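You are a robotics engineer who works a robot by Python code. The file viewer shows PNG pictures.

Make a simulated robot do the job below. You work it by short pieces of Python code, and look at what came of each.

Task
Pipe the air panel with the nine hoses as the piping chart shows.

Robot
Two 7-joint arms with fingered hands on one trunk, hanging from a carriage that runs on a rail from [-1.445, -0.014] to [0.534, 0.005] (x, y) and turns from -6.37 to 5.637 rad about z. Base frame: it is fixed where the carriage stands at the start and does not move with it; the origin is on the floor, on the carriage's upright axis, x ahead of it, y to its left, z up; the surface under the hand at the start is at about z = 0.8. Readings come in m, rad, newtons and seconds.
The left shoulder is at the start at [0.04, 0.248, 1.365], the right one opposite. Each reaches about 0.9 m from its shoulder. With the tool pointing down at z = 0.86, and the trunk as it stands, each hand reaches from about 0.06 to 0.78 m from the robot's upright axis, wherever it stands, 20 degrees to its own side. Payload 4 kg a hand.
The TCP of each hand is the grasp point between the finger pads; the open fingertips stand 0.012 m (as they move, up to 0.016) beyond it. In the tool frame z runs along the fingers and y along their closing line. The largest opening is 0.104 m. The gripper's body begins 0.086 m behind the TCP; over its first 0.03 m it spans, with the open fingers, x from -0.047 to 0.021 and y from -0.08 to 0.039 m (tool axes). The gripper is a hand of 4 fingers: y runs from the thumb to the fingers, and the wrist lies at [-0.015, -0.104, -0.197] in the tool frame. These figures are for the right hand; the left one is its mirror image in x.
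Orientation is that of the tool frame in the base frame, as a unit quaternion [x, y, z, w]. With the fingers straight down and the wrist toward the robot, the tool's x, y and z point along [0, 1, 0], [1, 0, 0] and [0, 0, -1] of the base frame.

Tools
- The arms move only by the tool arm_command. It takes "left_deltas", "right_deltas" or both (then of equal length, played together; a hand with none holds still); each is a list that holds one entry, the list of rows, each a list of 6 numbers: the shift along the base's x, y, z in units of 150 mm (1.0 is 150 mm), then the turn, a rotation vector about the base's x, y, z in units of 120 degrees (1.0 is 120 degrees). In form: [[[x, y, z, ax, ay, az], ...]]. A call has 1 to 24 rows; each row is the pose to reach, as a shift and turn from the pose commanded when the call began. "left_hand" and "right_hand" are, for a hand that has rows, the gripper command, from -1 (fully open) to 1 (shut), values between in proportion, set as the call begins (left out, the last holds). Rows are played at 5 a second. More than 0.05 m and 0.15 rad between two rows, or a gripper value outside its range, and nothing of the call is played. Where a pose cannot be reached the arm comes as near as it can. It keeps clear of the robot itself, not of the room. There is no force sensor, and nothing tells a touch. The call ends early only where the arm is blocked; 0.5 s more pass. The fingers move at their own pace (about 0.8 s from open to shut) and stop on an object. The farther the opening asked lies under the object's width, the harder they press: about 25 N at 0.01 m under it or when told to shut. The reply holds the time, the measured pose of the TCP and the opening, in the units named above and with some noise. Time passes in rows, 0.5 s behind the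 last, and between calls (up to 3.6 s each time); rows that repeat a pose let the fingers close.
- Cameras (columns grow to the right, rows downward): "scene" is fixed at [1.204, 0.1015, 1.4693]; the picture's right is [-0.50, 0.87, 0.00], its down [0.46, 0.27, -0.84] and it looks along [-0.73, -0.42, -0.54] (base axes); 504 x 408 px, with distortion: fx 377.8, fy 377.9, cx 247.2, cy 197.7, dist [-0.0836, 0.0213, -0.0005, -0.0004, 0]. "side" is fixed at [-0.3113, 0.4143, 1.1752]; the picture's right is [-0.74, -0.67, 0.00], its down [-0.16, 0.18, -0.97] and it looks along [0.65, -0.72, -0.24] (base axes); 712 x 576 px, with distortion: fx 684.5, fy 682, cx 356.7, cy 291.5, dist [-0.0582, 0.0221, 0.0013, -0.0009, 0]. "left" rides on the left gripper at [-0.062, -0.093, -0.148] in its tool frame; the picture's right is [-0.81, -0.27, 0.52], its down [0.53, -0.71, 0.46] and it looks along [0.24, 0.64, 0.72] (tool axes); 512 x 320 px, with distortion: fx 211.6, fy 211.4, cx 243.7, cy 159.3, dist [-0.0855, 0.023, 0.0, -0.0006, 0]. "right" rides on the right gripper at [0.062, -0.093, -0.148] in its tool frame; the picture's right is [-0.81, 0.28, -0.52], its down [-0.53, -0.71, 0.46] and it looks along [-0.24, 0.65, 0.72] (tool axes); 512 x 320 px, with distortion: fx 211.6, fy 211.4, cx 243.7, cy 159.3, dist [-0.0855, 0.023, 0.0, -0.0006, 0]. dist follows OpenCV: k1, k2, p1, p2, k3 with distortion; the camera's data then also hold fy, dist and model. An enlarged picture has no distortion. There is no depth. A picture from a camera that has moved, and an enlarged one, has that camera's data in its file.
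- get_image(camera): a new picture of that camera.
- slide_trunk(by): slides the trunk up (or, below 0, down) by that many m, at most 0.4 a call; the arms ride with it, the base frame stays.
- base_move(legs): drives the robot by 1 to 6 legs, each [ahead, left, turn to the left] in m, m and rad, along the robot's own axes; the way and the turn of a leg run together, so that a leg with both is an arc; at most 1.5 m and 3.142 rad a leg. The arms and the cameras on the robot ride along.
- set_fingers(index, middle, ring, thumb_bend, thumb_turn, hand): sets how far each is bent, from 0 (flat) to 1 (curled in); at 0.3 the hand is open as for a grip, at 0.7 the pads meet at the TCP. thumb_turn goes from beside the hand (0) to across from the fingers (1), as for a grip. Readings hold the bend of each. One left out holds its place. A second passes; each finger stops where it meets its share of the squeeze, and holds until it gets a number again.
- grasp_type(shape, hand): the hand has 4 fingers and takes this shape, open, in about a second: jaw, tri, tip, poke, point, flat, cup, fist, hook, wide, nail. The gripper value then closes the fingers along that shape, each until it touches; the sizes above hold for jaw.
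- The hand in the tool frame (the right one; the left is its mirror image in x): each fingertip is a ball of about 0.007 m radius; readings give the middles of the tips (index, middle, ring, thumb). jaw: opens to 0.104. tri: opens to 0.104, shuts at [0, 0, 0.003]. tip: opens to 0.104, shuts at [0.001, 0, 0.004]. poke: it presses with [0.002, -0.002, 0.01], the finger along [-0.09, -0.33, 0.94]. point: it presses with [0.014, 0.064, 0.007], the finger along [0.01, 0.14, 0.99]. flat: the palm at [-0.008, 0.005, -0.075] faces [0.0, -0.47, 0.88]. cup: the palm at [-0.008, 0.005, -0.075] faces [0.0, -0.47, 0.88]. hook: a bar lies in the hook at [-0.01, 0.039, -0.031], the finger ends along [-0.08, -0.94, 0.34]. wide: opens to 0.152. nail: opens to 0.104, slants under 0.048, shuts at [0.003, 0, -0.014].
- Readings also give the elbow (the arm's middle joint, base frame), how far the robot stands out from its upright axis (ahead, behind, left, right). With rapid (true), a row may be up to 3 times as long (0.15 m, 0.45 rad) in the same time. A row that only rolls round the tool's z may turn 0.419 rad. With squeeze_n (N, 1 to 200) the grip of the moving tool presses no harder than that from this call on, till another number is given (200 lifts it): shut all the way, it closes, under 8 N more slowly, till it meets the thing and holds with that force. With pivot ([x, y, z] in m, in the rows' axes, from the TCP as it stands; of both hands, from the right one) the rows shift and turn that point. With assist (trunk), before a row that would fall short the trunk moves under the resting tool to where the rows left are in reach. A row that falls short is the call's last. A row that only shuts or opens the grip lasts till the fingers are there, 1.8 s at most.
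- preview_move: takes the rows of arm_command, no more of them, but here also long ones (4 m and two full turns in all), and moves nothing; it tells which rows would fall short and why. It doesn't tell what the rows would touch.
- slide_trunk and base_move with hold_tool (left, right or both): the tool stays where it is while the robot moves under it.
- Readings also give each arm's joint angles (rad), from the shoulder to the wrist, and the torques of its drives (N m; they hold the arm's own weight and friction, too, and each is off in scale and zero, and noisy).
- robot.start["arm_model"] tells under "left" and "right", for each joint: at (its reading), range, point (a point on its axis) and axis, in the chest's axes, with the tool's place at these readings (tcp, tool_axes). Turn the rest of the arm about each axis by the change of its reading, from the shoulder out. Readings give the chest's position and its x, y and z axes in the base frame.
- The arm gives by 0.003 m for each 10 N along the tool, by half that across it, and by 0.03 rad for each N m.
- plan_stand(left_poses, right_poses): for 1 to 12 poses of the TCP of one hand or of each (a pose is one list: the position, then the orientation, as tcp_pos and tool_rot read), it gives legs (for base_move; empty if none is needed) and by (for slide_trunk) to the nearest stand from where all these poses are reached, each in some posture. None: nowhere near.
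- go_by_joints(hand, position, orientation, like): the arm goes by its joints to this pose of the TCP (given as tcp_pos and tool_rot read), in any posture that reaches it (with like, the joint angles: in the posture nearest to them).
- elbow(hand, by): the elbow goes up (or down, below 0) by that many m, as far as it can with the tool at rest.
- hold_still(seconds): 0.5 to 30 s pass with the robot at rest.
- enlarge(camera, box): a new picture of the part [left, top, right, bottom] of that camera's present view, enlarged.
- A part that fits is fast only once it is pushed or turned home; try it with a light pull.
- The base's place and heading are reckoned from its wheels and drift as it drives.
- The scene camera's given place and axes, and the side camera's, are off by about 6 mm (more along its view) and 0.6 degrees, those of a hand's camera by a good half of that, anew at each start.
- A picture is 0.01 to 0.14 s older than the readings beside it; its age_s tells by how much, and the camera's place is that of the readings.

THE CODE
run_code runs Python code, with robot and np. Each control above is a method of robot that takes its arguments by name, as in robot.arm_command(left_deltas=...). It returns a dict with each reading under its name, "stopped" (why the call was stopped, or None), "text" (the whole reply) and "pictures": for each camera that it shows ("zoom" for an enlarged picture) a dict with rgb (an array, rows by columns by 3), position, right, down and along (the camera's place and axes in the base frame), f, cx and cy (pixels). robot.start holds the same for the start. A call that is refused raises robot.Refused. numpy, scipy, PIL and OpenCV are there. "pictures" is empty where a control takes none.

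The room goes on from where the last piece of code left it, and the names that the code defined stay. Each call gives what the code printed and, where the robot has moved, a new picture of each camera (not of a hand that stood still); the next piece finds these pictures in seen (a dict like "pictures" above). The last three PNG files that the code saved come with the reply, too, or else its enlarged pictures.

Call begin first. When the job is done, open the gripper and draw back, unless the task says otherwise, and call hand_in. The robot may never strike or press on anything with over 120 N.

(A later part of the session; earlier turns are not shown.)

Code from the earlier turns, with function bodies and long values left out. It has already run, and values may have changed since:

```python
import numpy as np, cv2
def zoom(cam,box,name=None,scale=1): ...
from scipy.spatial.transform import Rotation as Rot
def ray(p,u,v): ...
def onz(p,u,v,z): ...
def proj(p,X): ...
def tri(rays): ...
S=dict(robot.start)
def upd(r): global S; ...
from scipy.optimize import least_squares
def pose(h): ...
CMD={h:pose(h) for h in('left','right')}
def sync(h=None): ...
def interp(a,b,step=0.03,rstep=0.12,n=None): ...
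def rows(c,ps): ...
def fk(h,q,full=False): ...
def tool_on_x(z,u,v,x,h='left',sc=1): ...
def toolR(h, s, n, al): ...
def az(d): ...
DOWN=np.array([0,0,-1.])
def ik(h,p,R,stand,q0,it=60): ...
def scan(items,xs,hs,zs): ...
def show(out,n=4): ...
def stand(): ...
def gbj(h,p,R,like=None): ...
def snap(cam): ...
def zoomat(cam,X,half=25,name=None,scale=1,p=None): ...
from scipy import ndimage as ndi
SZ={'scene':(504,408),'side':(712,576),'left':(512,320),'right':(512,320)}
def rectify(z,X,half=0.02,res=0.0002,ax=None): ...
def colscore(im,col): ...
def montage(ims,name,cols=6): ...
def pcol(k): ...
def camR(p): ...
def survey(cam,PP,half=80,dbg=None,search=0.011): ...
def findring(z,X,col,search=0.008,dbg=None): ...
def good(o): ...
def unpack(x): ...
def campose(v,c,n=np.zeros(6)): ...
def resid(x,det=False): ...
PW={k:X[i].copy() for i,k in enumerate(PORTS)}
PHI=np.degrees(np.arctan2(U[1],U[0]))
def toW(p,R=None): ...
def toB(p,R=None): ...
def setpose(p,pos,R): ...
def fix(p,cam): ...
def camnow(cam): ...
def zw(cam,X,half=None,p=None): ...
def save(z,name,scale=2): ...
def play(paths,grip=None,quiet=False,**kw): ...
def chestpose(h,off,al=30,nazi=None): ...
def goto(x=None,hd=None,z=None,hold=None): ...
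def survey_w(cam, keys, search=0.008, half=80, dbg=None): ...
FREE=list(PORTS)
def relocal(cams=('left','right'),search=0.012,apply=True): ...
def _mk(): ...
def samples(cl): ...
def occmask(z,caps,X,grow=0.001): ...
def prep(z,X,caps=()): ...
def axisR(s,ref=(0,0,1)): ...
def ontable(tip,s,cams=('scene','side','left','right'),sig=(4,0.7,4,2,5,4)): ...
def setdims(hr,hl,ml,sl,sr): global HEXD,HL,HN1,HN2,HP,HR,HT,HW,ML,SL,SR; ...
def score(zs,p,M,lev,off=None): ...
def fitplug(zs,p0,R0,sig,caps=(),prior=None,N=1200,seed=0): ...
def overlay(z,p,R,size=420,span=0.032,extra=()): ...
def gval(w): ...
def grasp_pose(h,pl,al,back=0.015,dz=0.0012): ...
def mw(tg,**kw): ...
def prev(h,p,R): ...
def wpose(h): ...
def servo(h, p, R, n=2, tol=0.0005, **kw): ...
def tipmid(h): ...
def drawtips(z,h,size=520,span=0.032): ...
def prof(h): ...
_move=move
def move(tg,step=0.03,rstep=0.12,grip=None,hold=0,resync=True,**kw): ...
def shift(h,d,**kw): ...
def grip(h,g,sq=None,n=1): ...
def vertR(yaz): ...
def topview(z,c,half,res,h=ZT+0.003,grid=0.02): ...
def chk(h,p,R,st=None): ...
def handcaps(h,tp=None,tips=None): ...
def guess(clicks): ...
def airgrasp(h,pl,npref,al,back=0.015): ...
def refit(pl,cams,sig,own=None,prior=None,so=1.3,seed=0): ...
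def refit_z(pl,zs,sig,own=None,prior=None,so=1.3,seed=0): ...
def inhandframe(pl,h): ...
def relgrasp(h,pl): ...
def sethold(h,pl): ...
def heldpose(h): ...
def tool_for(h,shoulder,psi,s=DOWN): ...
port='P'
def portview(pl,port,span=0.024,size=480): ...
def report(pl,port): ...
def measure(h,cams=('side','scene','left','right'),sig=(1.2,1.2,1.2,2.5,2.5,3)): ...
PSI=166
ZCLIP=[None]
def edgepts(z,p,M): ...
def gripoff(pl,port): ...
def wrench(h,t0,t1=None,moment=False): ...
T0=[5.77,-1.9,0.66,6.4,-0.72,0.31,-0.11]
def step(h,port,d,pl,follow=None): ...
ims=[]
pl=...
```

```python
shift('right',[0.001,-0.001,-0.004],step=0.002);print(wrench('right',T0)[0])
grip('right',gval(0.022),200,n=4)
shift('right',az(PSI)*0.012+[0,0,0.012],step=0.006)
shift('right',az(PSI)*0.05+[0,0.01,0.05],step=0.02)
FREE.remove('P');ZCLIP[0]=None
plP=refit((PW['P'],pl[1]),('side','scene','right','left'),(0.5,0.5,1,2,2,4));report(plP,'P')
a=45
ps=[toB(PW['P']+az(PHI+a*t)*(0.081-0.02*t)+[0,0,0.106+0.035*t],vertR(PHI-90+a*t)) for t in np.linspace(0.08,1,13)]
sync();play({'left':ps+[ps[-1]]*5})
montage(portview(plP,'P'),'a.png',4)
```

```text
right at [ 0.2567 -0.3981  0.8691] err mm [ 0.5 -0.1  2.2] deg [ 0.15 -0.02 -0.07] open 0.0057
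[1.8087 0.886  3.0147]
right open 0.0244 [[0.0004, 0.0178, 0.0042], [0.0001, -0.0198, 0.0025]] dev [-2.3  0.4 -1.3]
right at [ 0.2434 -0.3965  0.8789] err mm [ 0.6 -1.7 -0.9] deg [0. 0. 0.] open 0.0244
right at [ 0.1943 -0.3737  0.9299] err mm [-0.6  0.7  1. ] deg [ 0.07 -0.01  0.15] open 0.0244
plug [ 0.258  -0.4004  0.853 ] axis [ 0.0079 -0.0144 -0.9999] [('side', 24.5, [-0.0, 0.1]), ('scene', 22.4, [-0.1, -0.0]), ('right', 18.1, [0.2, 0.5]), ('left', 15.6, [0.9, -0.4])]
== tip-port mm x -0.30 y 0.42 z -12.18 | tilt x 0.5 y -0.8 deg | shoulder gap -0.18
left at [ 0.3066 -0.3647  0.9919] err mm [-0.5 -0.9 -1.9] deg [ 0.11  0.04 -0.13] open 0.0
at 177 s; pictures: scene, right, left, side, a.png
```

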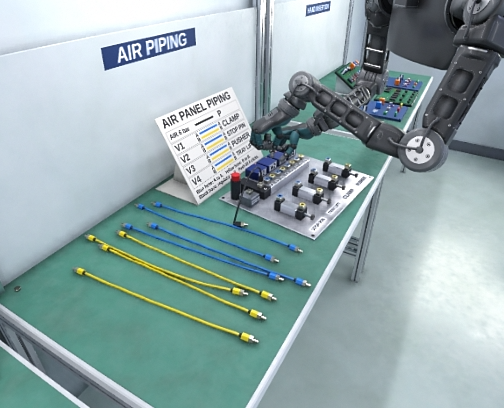

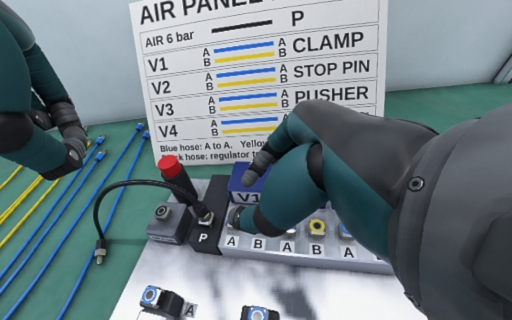

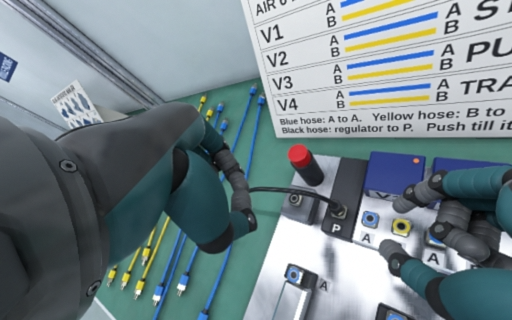

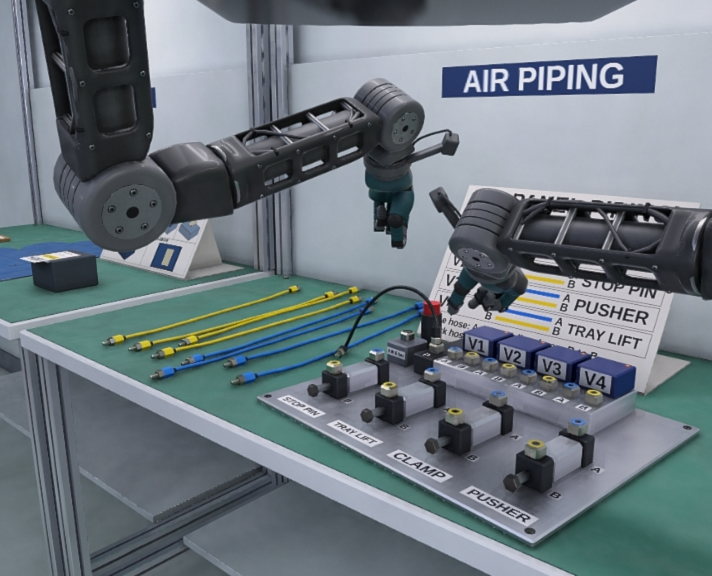

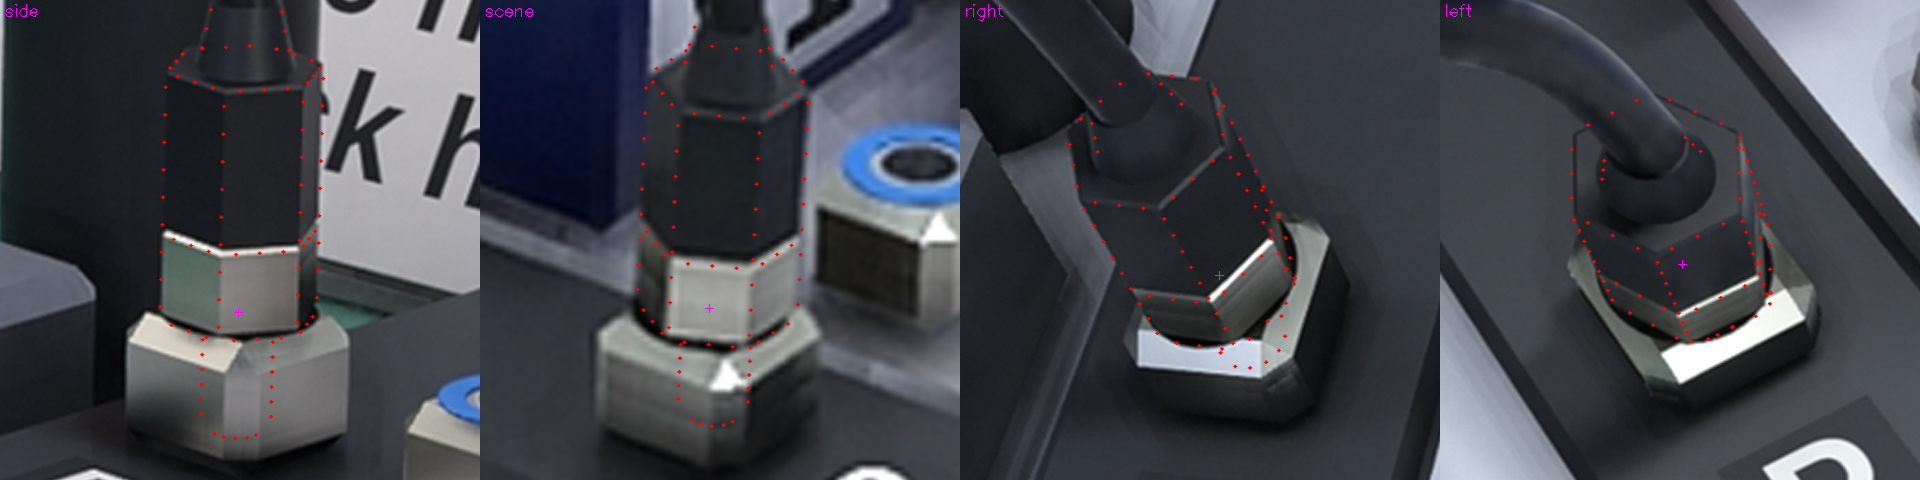

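```python
mw({'left':(np.array([0.40,-0.33,1.03]),toolR('left',DOWN,az(20),30)),'right':(np.array([0.12,-0.34,1.0]),wpose('right')[1])},grip={'left':gval(0.03)})
upd(robot.grasp_type(shape='tip',hand='left'));grip('left',gval(0.03),200,n=5)
g=guess({'side':((344,348),(336,357)),'scene':((235,222),(247,226))})
pl=refit(g,('side','scene','right','left'),(4,4,4,10,10,25))
montage(pl[2],'a.png',4)
```

```text
left at [ 0.4009 -0.3303  1.0319] err mm [0.2 0.  2.3] deg [-0.03 -0.1   0.28] open 0.0299
right at [ 0.1223 -0.3418  1.001 ] err mm [ 1.6 -1.5  1.4] deg [ 0. -0.  0.] open 0.0244
left open 0.0283 [[0.0006, 0.0221, 0.0038], [0.0003, -0.0236, 0.0023]] dev [ 0.  -0.1  0. ]
guess [ 0.4263 -0.3553  0.8026] [-0.3164  0.9307 -0.1839] 0.036286326140901735 [0.002  0.002  0.0005 0.0005]
plug [ 0.4289 -0.3641  0.8055] axis [-0.4163  0.9092 -0.0022] [('side', 22.4, [-0.0, 0.1]), ('scene', 25.2, [-0.0, -0.1]), ('right', 31.7, [-0.9, 1.4]), ('left', 0.2, [0.1, 0.1])]
at 182 s; pictures: scene, right, left, side, a.png
```

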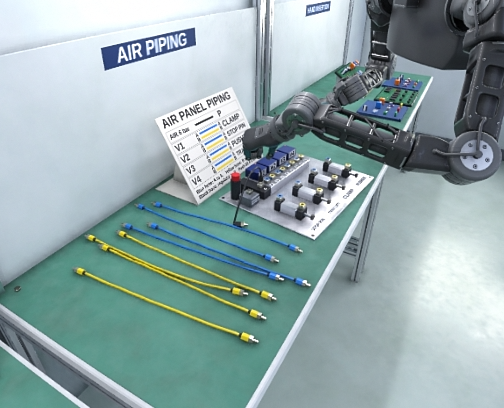

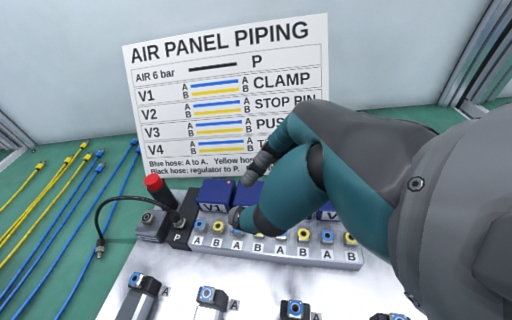

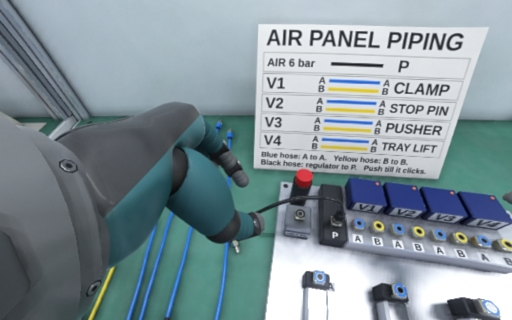

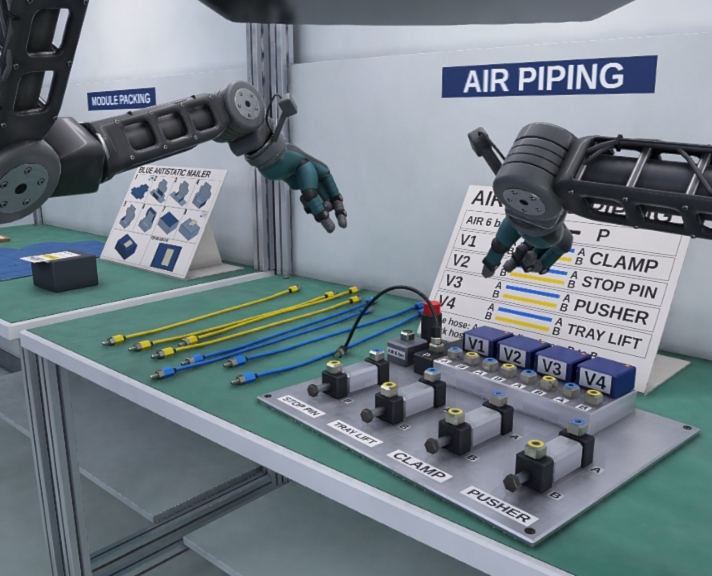

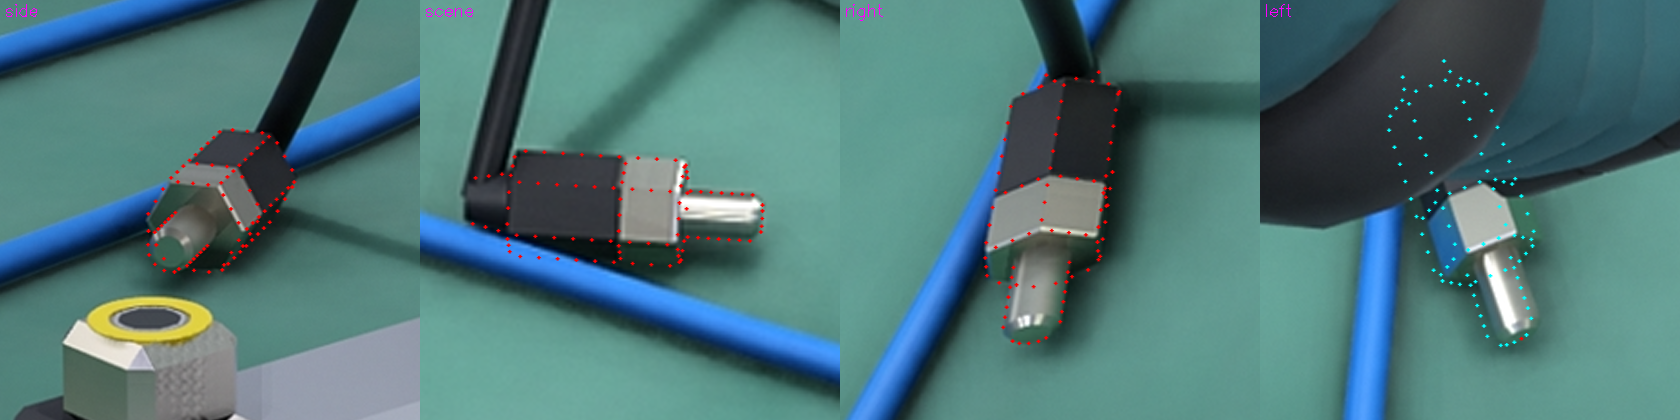

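```python
X=np.array([0.36,-0.39,0.87])
zA=zw('side',X,half=80);zB=zw('scene',X,half=45);zC=zw('right',X,half=70)
save(zA,'a.png',1.5);save(zB,'b.png');save(zC,'c.png')
```

```text
at 182 s; pictures: a.png, b.png, c.png
```

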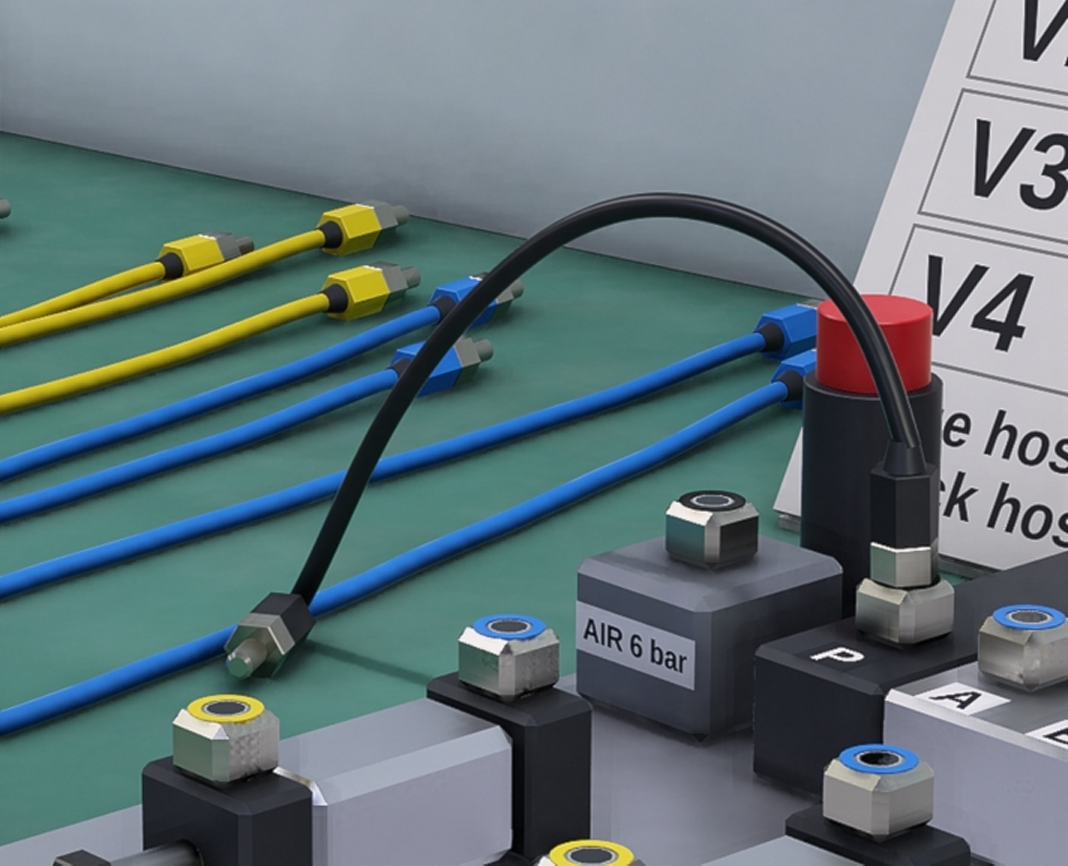

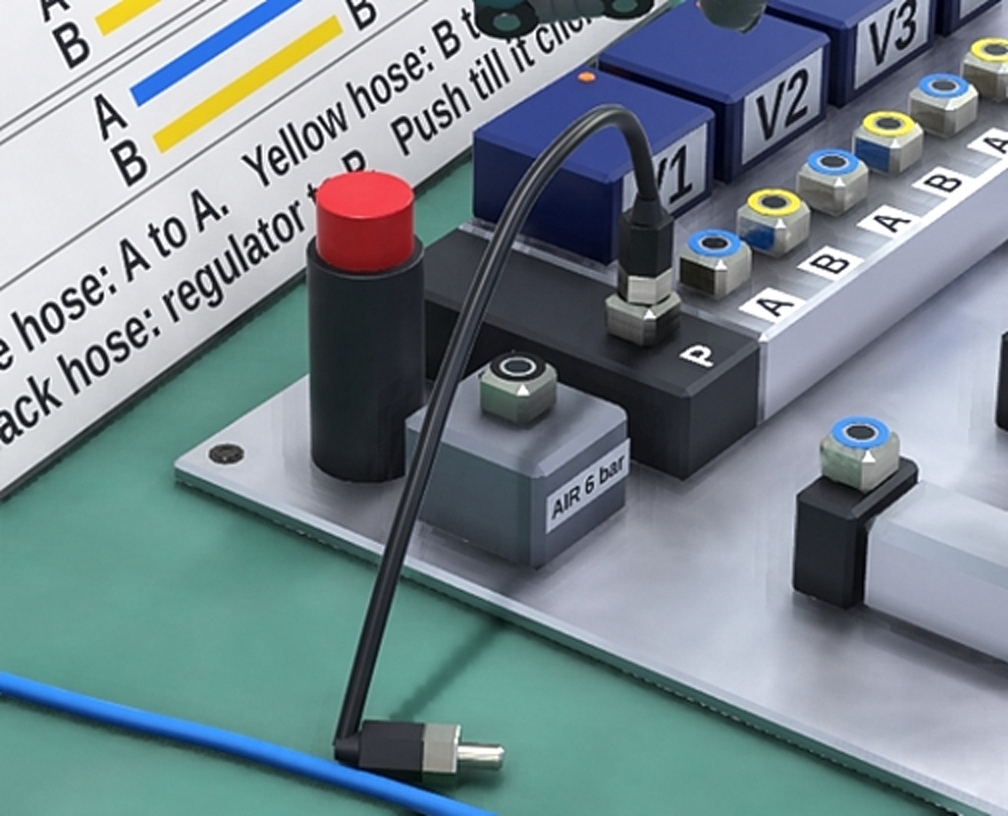

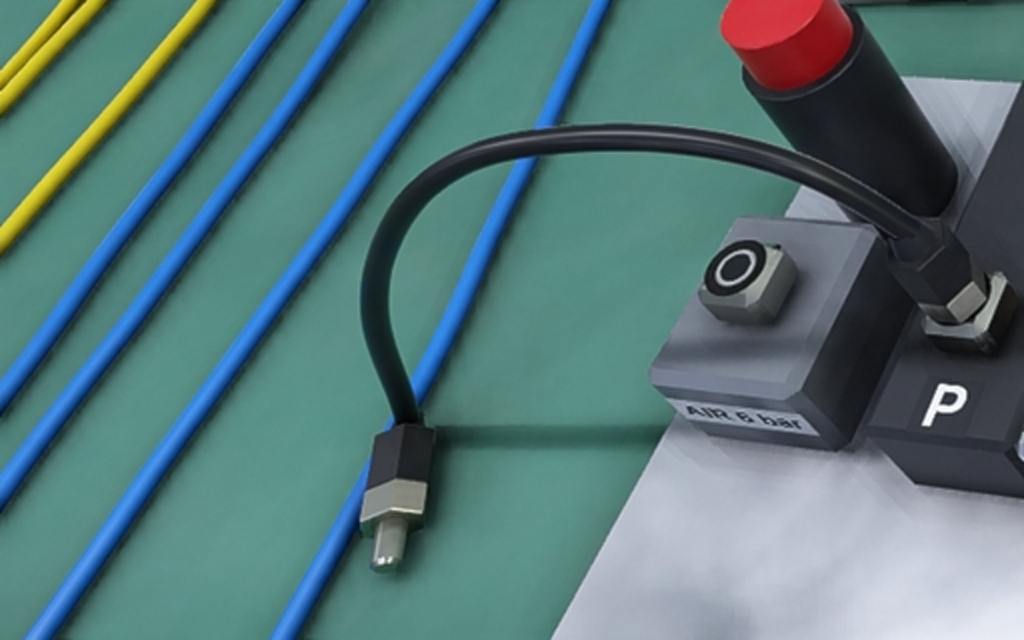

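```python
from scipy.interpolate import splprep,splev
def curve3(za,pa,sa,zb,pb,sb,n=200):
    def dens(p,s):
        p=(np.array(p,float)+.5)/s-.5;t,_=splprep(p.T,s=0,k=min(3,len(p)-1));return np.array(splev(np.linspace(0,1,n),t)).T
    A=dens(pa,sa);B=dens(pb,sb);oa=za['position'];ob=zb['position']
    da=np.array([ray(za,*u)[1] for u in A]);db=np.array([ray(zb,*u)[1] for u in B])
    N=np.cross(da[:,None],db[None]);D=np.abs(N@(ob-oa))/np.linalg.norm(N,axis=2)
    C=np.full((n,n),np.inf);C[0,0]=D[0,0];bp={}
    for i in range(n):
        for j in range(n):
            if i+j==0: continue
            c=[(C[i-1,j-1] if i and j else np.inf,(i-1,j-1)),(C[i-1,j]+2e-4 if i else np.inf,(i-1,j)),(C[i,j-1]+2e-4 if j else np.inf,(i,j-1))];m=min(c);C[i,j]=m[0]+D[i,j];bp[i,j]=m[1]
    k=(n-1,n-1);P=[]
    while k!=(0,0): P.append(tri([(oa,da[k[0]]),(ob,db[k[1]])])[0]);k=bp[k]
    P=ndi.gaussian_filter1d(np.array(P[::-1]),5,axis=0,mode='nearest');s=np.r_[0,np.cumsum(np.linalg.norm(np.diff(P,axis=0),axis=1))];return P,s
HC,Hs=curve3(zA,[(905,440),(880,360),(840,290),(770,230),(660,204),(560,230),(480,298),(410,385),(350,490),(305,590)],1.5,zB,[(648,205),(640,160),(628,122),(608,113),(575,135),(530,195),(490,280),(450,390),(400,560),(352,720)],2)
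def at(s): return np.array([np.interp(s,Hs,HC[:,i]) for i in range(3)])
for s in np.arange(0,Hs[-1],0.02): t=at(s+0.008)-at(s-0.008);print(round(s,2),at(s),t/np.linalg.norm(t))
print(Hs[-1])
```

```text
0.0 [ 0.2602 -0.4008  0.8868] [0.3046 0.0146 0.9524]
0.02 [ 0.2671 -0.3993  0.9054] [0.4575 0.1115 0.8822]
0.04 [ 0.2796 -0.3977  0.9207] [0.7766 0.0687 0.6263]
0.06 [ 0.2972 -0.3964  0.9297] [0.9613 0.0646 0.2679]
0.08 [ 0.3169 -0.3942  0.932 ] [ 0.9945  0.0963 -0.0423]
0.1 [ 0.3365 -0.3932  0.9284] [ 0.9526  0.036  -0.3021]
0.12 [ 0.3546 -0.3923  0.9201] [ 0.8488  0.0466 -0.5267]
0.14 [ 0.3703 -0.3916  0.9078] [ 0.7324  0.0237 -0.6805]
0.16 [ 0.3842 -0.3911  0.8934] [ 0.6689  0.0247 -0.7429]
0.18 [ 0.397  -0.3907  0.8781] [ 0.6106  0.0211 -0.7916]
0.2 [ 0.4086 -0.3903  0.8618] [ 0.5468  0.0082 -0.8372]
0.22 [ 0.4191 -0.3904  0.8447] [ 0.5055 -0.0189 -0.8626]
0.24 [ 0.4289 -0.3911  0.8274] [ 0.4885 -0.0502 -0.8711]
0.25494872993009543
at 182 s; pictures: none, as the robot has not moved
```

```python
mw({'left':(np.array([0.45,-0.27,1.05]),toolR('left',DOWN,az(20),35))})
goto(0.15,-72,1.41)
chk('left',[0.45,-0.40,0.87],toolR('left',DOWN,az(0),35));chk('left',PW['AIR']+[0,0,0.02],toolR('left',DOWN,az(0),35));chk('right',[0.35,-0.39,0.98],vertR(-90))
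mw({'left':(np.array([0.55,-0.36,0.97]),toolR('left',DOWN,az(0),40))})
G=at(0.14)
mw({'right':(G+[0,0,0.06],vertR(-90))},grip={'right':gval(0.026)},hold=1)
def marks(z,pts,size=520,span=0.05,c=None):
    c=np.mean(pts,0) if c is None else c;u=proj(z,c);mm=z['f']/((c-z['position'])@z['along']);k=size/(2*span*mm)
    A=np.array([[k,0,size/2-k*u[0]],[0,k,size/2-k*u[1]]]);im=cv2.warpAffine(z['rgb'],A,(size,size),flags=cv2.INTER_CUBIC)
    for X in pts:
        w=A@np.r_[proj(z,X),1];cv2.circle(im,(int(w[0]),int(w[1])),3,(255,0,0),-1)
    cv2.putText(im,z.get('cam',''),(4,16),0,0.55,(255,0,255),1);return im
pts=[at(s) for s in(0.10,0.12,0.14,0.16,0.18)]
montage([marks(zw(c,G,half=60),pts) for c in('right','left','scene')],'a.png',3)
```

```text
left at [ 0.4498 -0.2688  1.0499] err mm [-0.9  1.5  0.3] deg [0.02 0.11 0.03] open 0.0283
stand [  0.1518 -72.0488   1.4112] [0.1508, -0.0022, -1.255]
left [ 0.09  0.56 -0.46  1.47  1.29 -0.72 -0.17] err 0.0 margin 0.96 elbow [0.57 0.04 1.13]
left [ 0.14  0.5  -0.74  1.6   0.88 -0.59  0.31] err 0.0 margin 0.9 elbow [0.55 0.02 1.12]
right [ 0.25 -0.07 -0.95  1.67 -0.45 -1.65  1.18] err 0.0 margin 0.33 elbow [ 0.   -0.19  1.1 ]
left at [ 0.552  -0.3585  0.9694] err mm [ 1.3  1.8 -0.2] deg [-0.08 -0.12 -0.22] open 0.0283
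right at [ 0.3712 -0.3925  0.968 ] err mm [ 0.2 -0.6  0.6] deg [-0.23  0.11 -0.  ] open 0.0259
at 189 s; pictures: scene, right, left, side, a.png
```

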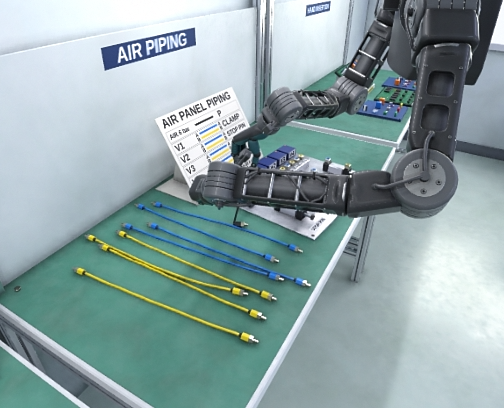

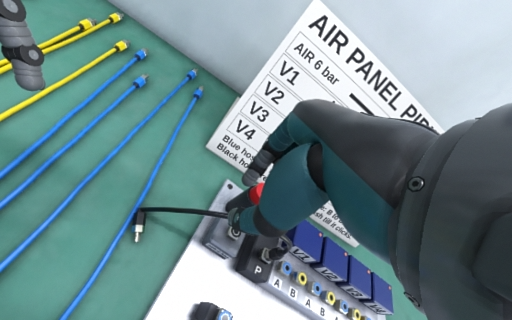

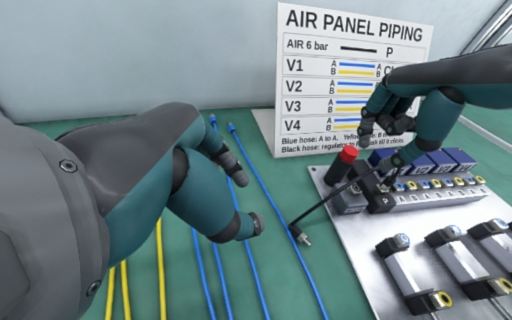

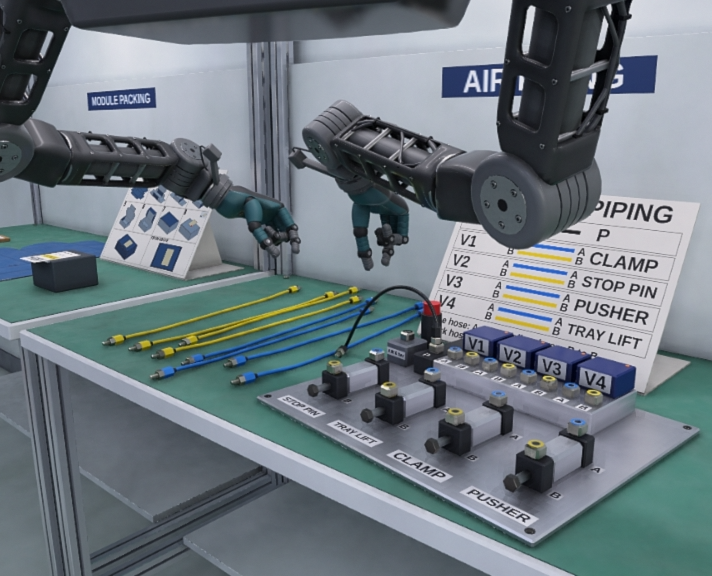

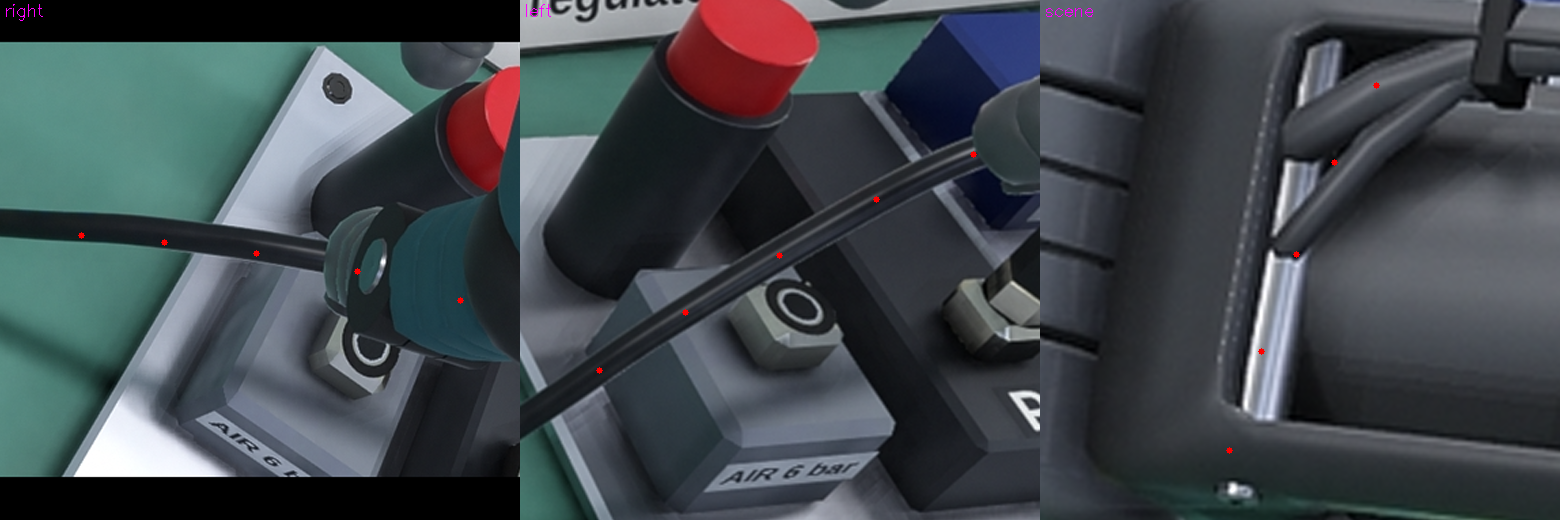

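```python
relocal(('left',),apply=False);relocal(('right',),apply=False)
Gc=G+[0,-0.001,0]
mw({'right':(Gc+[0,0,0.0033-0.003],vertR(-90))},step=0.012,hold=1)
i0=[drawtips(zw(c,G),'right',420) for c in('right','left','side')]
grip('right',1.0,6,n=6)
i1=[drawtips(zw(c,G),'right',420) for c in('right','left','side')]
montage(i0+i1,'a.png',3)
```

```text
reloc n 10 shift mm [ 0.01 -0.74  0.65] yaw 0.02 res 0.06
reloc n 5 shift mm [ 0.73  0.7  -0.22] yaw 0.072 res 0.08
right at [ 0.3716 -0.3927  0.9071] err mm [ 0.6  0.2 -0.6] deg [ 0.34 -0.34 -0.  ] open 0.0259
right open 0.0001 [[0.0014, 0.007, 0.005], [-0.0006, -0.0097, 0.0047]] dev [-0.3  0.  -0.2]
at 193 s; pictures: scene, right, side, a.png
```

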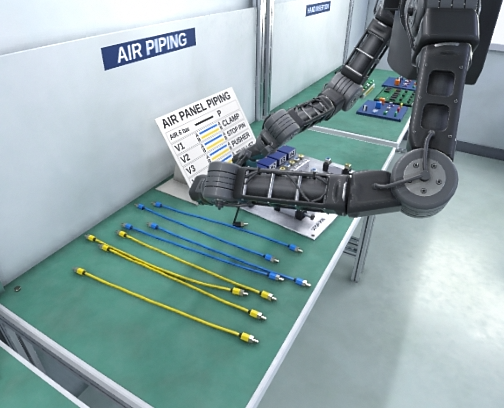

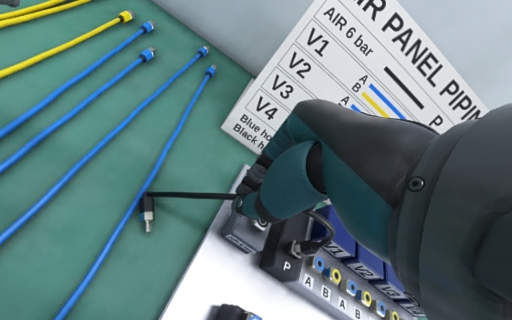

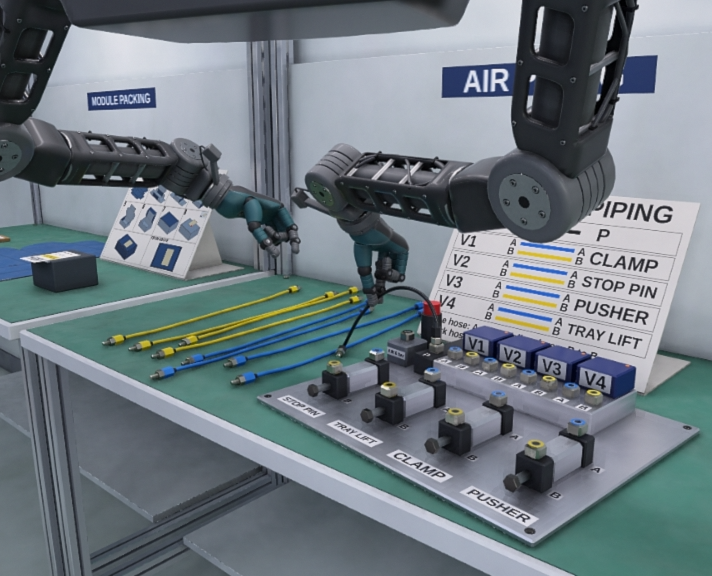

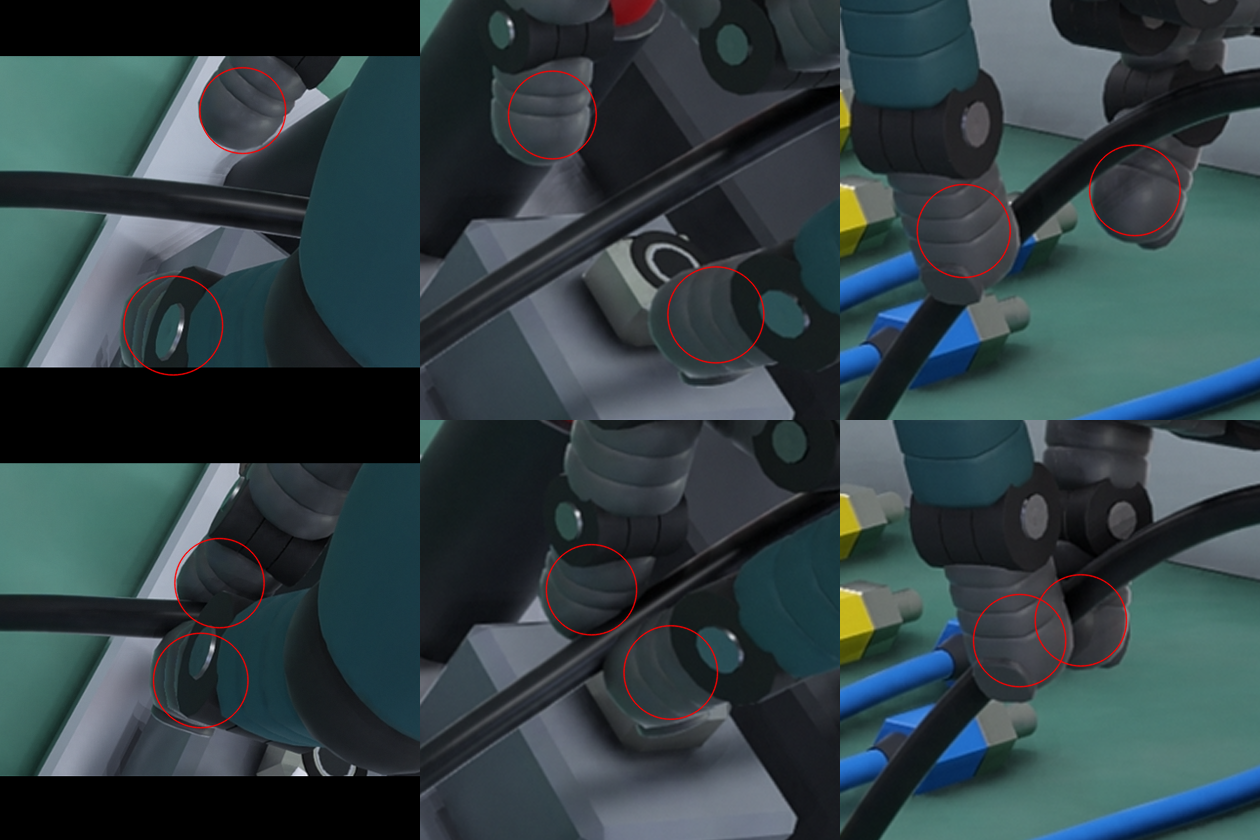

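```python
mw({'right':(np.array([0.349,-0.398,0.966]),toolR('right',DOWN,az(180),25))},step=0.006,rstep=0.04,hold=3)
upd(robot.hold_still(seconds=4))
X=np.array([0.43,-0.40,0.87]);ims=[]
for i in range(3):
    upd(robot.hold_still(seconds=0.55));ims.append(zw('side',X)['rgb'])
montage([ims[0],np.stack([i.mean(2) for i in ims],2).astype(np.uint8)],'a.png',2)
```

```text
right at [ 0.3498 -0.3963  0.9661] err mm [0.1 2.  0.5] deg [-0.14  0.18  0.08] open 0.0001
at 203 s; pictures: scene, right, side, a.png
```

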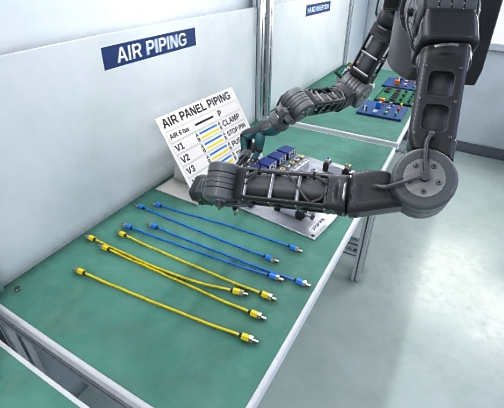

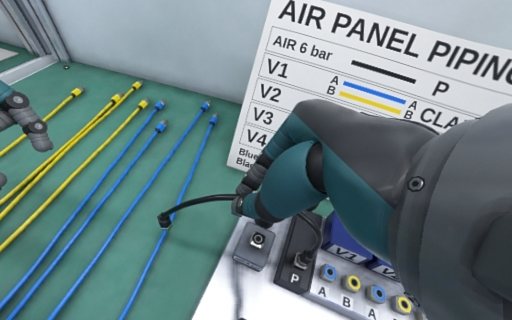

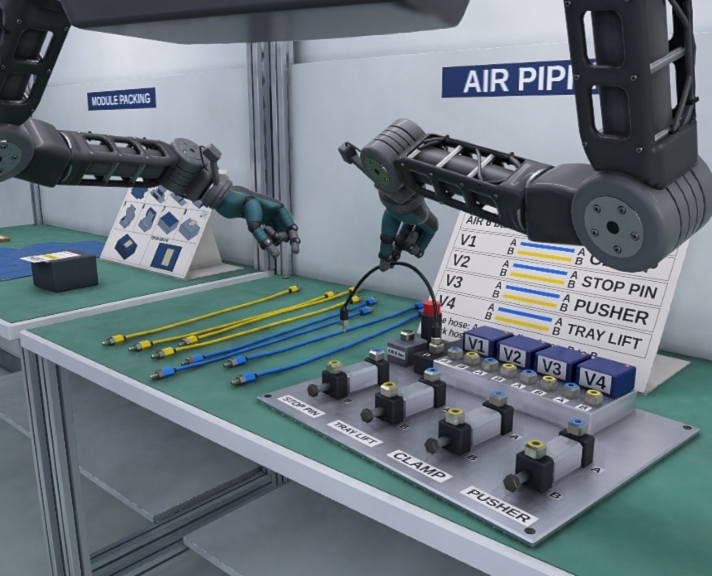

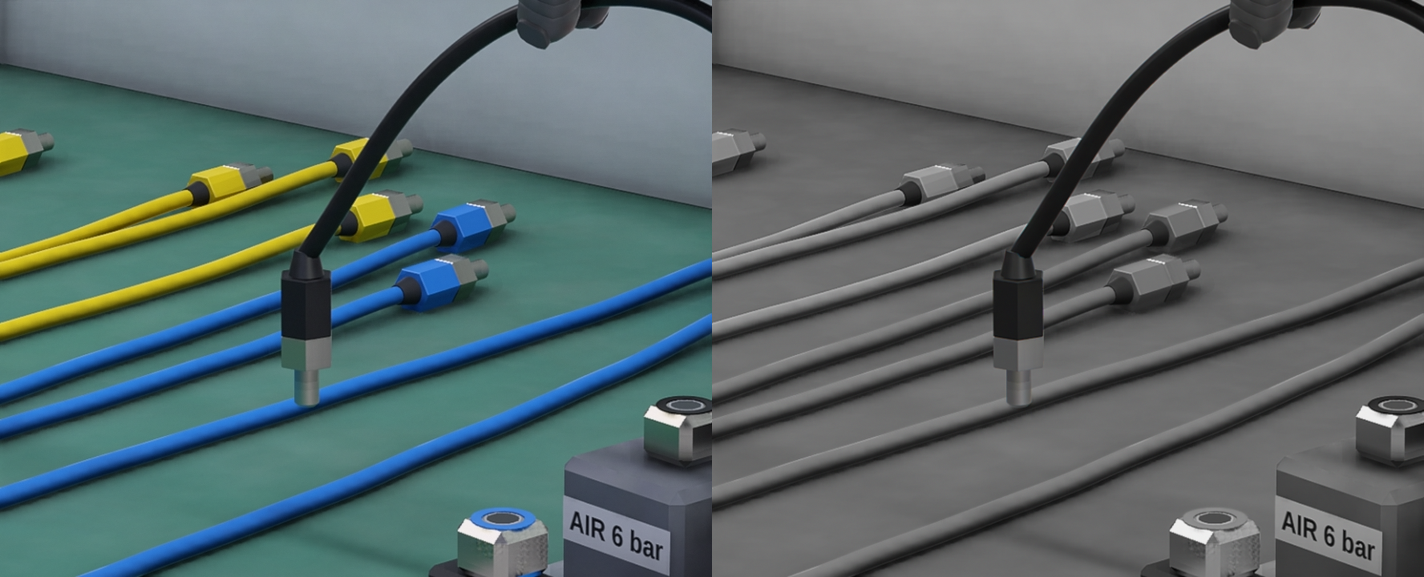

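```python
def pnp(cam,search=0.005):
    obs=survey_w(cam,FREE,search)
    if len(obs)<2: print('pnp too few',len(obs));return None
    X=np.array([o[1] for o in obs]);O=np.array([o[2] for o in obs]);D=np.array([o[3] for o in obs]);c=O.mean(0)
    def f(x,d=False):
        R=Rot.from_rotvec(x[3:]);e=np.cross(X-(c+x[:3]),R.apply(D))
        return e if d else np.r_[e.ravel()/0.00012,x[:3]/0.001,x[3:]/0.002]
    x=least_squares(f,np.zeros(6),x_scale=1e-3,loss='soft_l1').x
    print('pnp',cam,len(obs),np.round(x[:3]*1e3,1),np.round(np.degrees(x[3:]),2),'res',np.round(np.median(np.linalg.norm(f(x,True),axis=1))*1e3,2));return x
def refit(pl,cams,sig,true=(),prior=None,so=1.3,seed=0):
    zs=[]
    for c in cams:
        cp=camnow(c);u=proj(cp,pl[0])
        if 10<u[0]<SZ[c][0]-10 and 10<u[1]<SZ[c][1]-10 and (pl[0]-cp['position'])@cp['along']>0.3*np.linalg.norm(pl[0]-cp['position']):
            z=zw(c,pl[0]+pl[1].apply([0,0,-0.008]),p=cp);z['loose']=c in('left','right')
            if c in true:
                x=pnp(c)
                if x is not None: z=setpose(z,z['position']+x[:3],Rot.from_rotvec(x[3:])*camR(z));z['loose']=False
            zs.append(z)
    return refit_z(pl,zs,sig,prior,so,seed)
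def refit_z(pl,zs,sig,prior=None,so=1.3,seed=0):
    caps=handcaps('left')+handcaps('right')
    for z in zs: z['so']=so if z['loose'] else 0.2
    p,R,sc=fitplug(zs,pl[0],pl[1],sig,caps,prior,seed=seed);again=False
    for z in zs:
        if z['loose']:
            g=np.arange(-4,4.1,0.25);o=np.array([(a,b) for a in g for b in g]);n=len(o)
            s=score([z],np.tile(p,(n,1)),np.tile(R.as_matrix(),(n,1,1)),1,o)-0.6*((o/so)**2).sum(1);b=o[s.argmax()]
            if np.abs(b-z['off']).max()>0.5: again=True;z['off']=b
    if again:
        o0=[z['off'].copy() for z in zs];z2=[]
        for z,o in zip(zs,o0):
            q=dict(z)
            if z['loose']: q['cx']+=o[0]*z['mm'];q['cy']+=o[1]*z['mm'];q['so']=0.4
            z2.append(q)
        p,R,sc=fitplug(z2,p,R,(0.5,0.5,0.5,1.5,1.5,2),caps,prior,N=600)
        for z,q,o in zip(zs,z2,o0): z['off']=q['off']+(o if z['loose'] else 0)
        sc=[(a,b,np.round(z['off'],1).tolist()) for (a,b,c),z in zip(sc,zs)]
    print('plug',p,'axis',R.as_matrix()[:,2],sc);return p,R,[overlay(z,p,R) for z in zs],zs
g=guess({'side':((344,307),(344,333)),'right':((166,214),(168,230))})
pl=refit((g[0],axisR(DOWN,(1,0,0))),('side','right','left'),(3,3,3,2,2,25))
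gp=airgrasp('left',pl,az(-10),33,0.016);print(gp[2]);chk('left',gp[0],gp[1])
mw({'left':(gp[0]+gp[2]*0.035,gp[1])},hold=2,grip={'left':gval(0.03)})
pl2=refit(pl,('side','right','left'),(1.5,1.5,1.5,2,2,4))
montage(pl[2]+pl2[2],'a.png',3)
```

```text
guess [ 0.4378 -0.3877  0.8345] [ 0.0268  0.0468 -0.9985] 0.04514836713345755 [0.0022 0.0022 0.0001 0.0001]
plug [ 0.4379 -0.3883  0.8493] axis [-0.0033 -0.0062 -1.    ] [('side', 22.8, [-0.0, -0.1]), ('right', 15.5, [0.2, 0.5]), ('left', 17.7, [-0.0, 0.7])]
[ 0.9482  0.3175 -0.0051]
left [-0.07  0.58 -0.48  1.68  0.7  -0.51  0.54] err 0.0 margin 0.83 elbow [0.56 0.08 1.13]
left at [ 0.4726 -0.3803  0.8687] err mm [-1.  -3.5  1.2] deg [0.06 0.22 0.16] open 0.0283
plug [ 0.4388 -0.3876  0.8503] axis [ 0.0149  0.0066 -0.9999] [('side', 24.1, [-0.1, -0.0]), ('right', 16.3, [2.2, 1.0]), ('left', 18.2, [0.1, -1.0])]
at 205 s; pictures: scene, left, side, a.png
```

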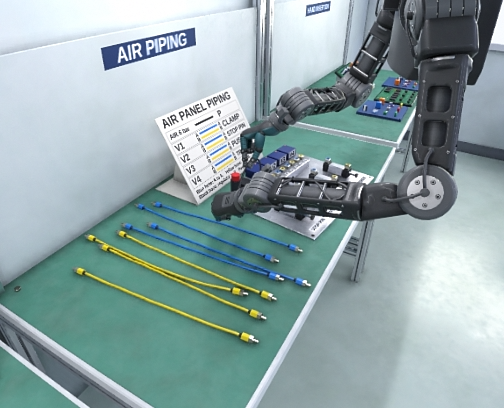

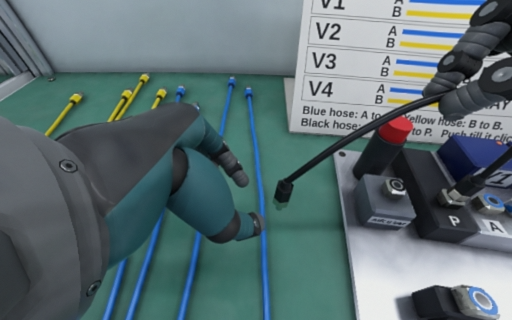

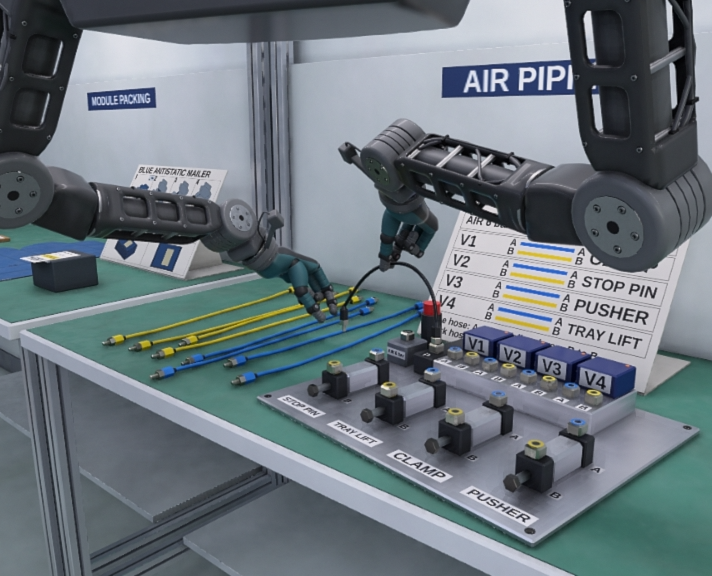

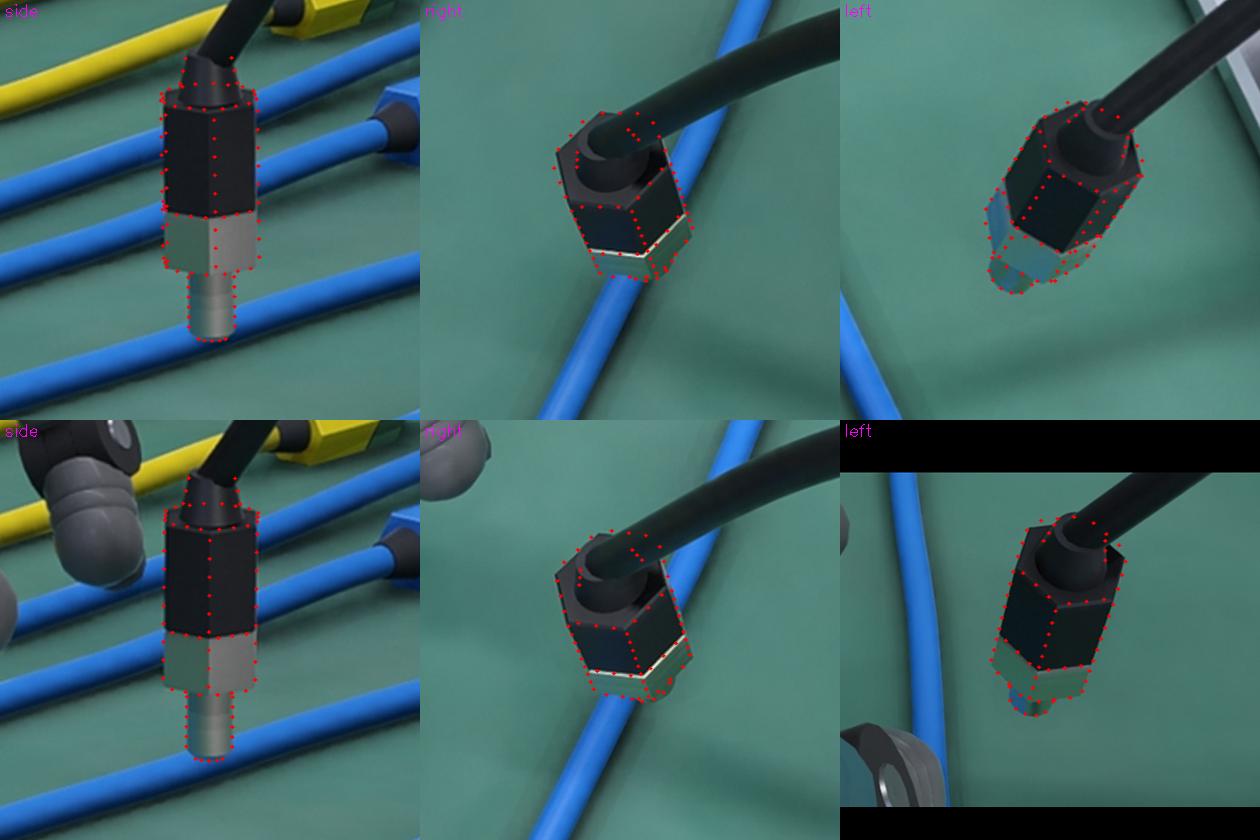

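```python
def approach(h,pl,n,al,back,cams,true=()):
    gp=airgrasp(h,inhandframe(pl,h),n,al,back)
    mw({h:(gp[0]+gp[2]*0.012,gp[1])},hold=1,step=0.01,quiet=True)
    pl=refit(pl,cams,(1.2,1.2,1.2,2,2,3),true);gp=airgrasp(h,inhandframe(pl,h),gp[2],al,back)
    mw({h:(gp[0],gp[1])},hold=1,step=0.005,quiet=True)
    pl2=refit(pl,cams,(1,1,1,2,2,3),true);d,n=relgrasp(h,pl2);s=pl2[1].as_matrix()[:,2]
    e=-(d+s*back)-n*0.0005
    if abs(e@n)>0.0011 or np.linalg.norm(e)>0.0025:
        shift(h,e*0.85,hold=1,quiet=True);pl2=refit(pl2,cams,(1,1,1,2,2,3),true);relgrasp(h,pl2)
    return pl,pl2
def closeon(h,pl,cams,true=()):
    grip(h,1.0,7,n=6);grip(h,1.0,22,n=4)
    pl=refit(pl,cams,(1.5,1.5,1.5,3,3,5),true);relgrasp(h,pl);sethold(h,pl);return pl
cams3=('side','right','left')
pa,pb=approach('left',pl2,gp[2],33,0.016,cams3,('right',))
montage(pa[2]+pb[2],'a.png',3)
```

```text
pnp right 5 [ 0.6 -0.7 -0.2] [-0.03 -0.05  0.04] res 0.01
plug [ 0.4382 -0.3883  0.8495] axis [ 0.0054 -0.007  -1.    ] [('side', 23.8, [-0.1, -0.0]), ('right', 16.1, [0.1, -0.0]), ('left', 17.1, [1.2, -0.5])]
pnp right 5 [ 0.6 -0.7 -0.3] [-0.03 -0.05  0.04] res 0.01
plug [ 0.4383 -0.3889  0.8492] axis [ 0.0055 -0.0054 -1.    ] [('side', 19.1, [-0.1, -0.0]), ('right', 16.5, [0.0, -0.0]), ('left', 11.4, [0.1, -0.0])]
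pinch centre rel. shoulder: back 15.1 n -0.9 y -2.3 | alpha 33.1 skew -0.0 roll -1.9
pnp right 5 [ 0.5 -0.7 -0.3] [-0.03 -0.04  0.04] res 0.01
plug [ 0.4381 -0.3886  0.8493] axis [ 0.0014 -0.0039 -1.    ] [('side', 19.5, [-0.1, -0.0]), ('right', 15.8, [0.1, -0.0]), ('left', 10.9, [1.5, 0.9])]
pinch centre rel. shoulder: back 18.0 n 0.9 y 1.7 | alpha 32.9 skew -0.2 roll -1.6
at 208 s; pictures: scene, left, side, a.png
```

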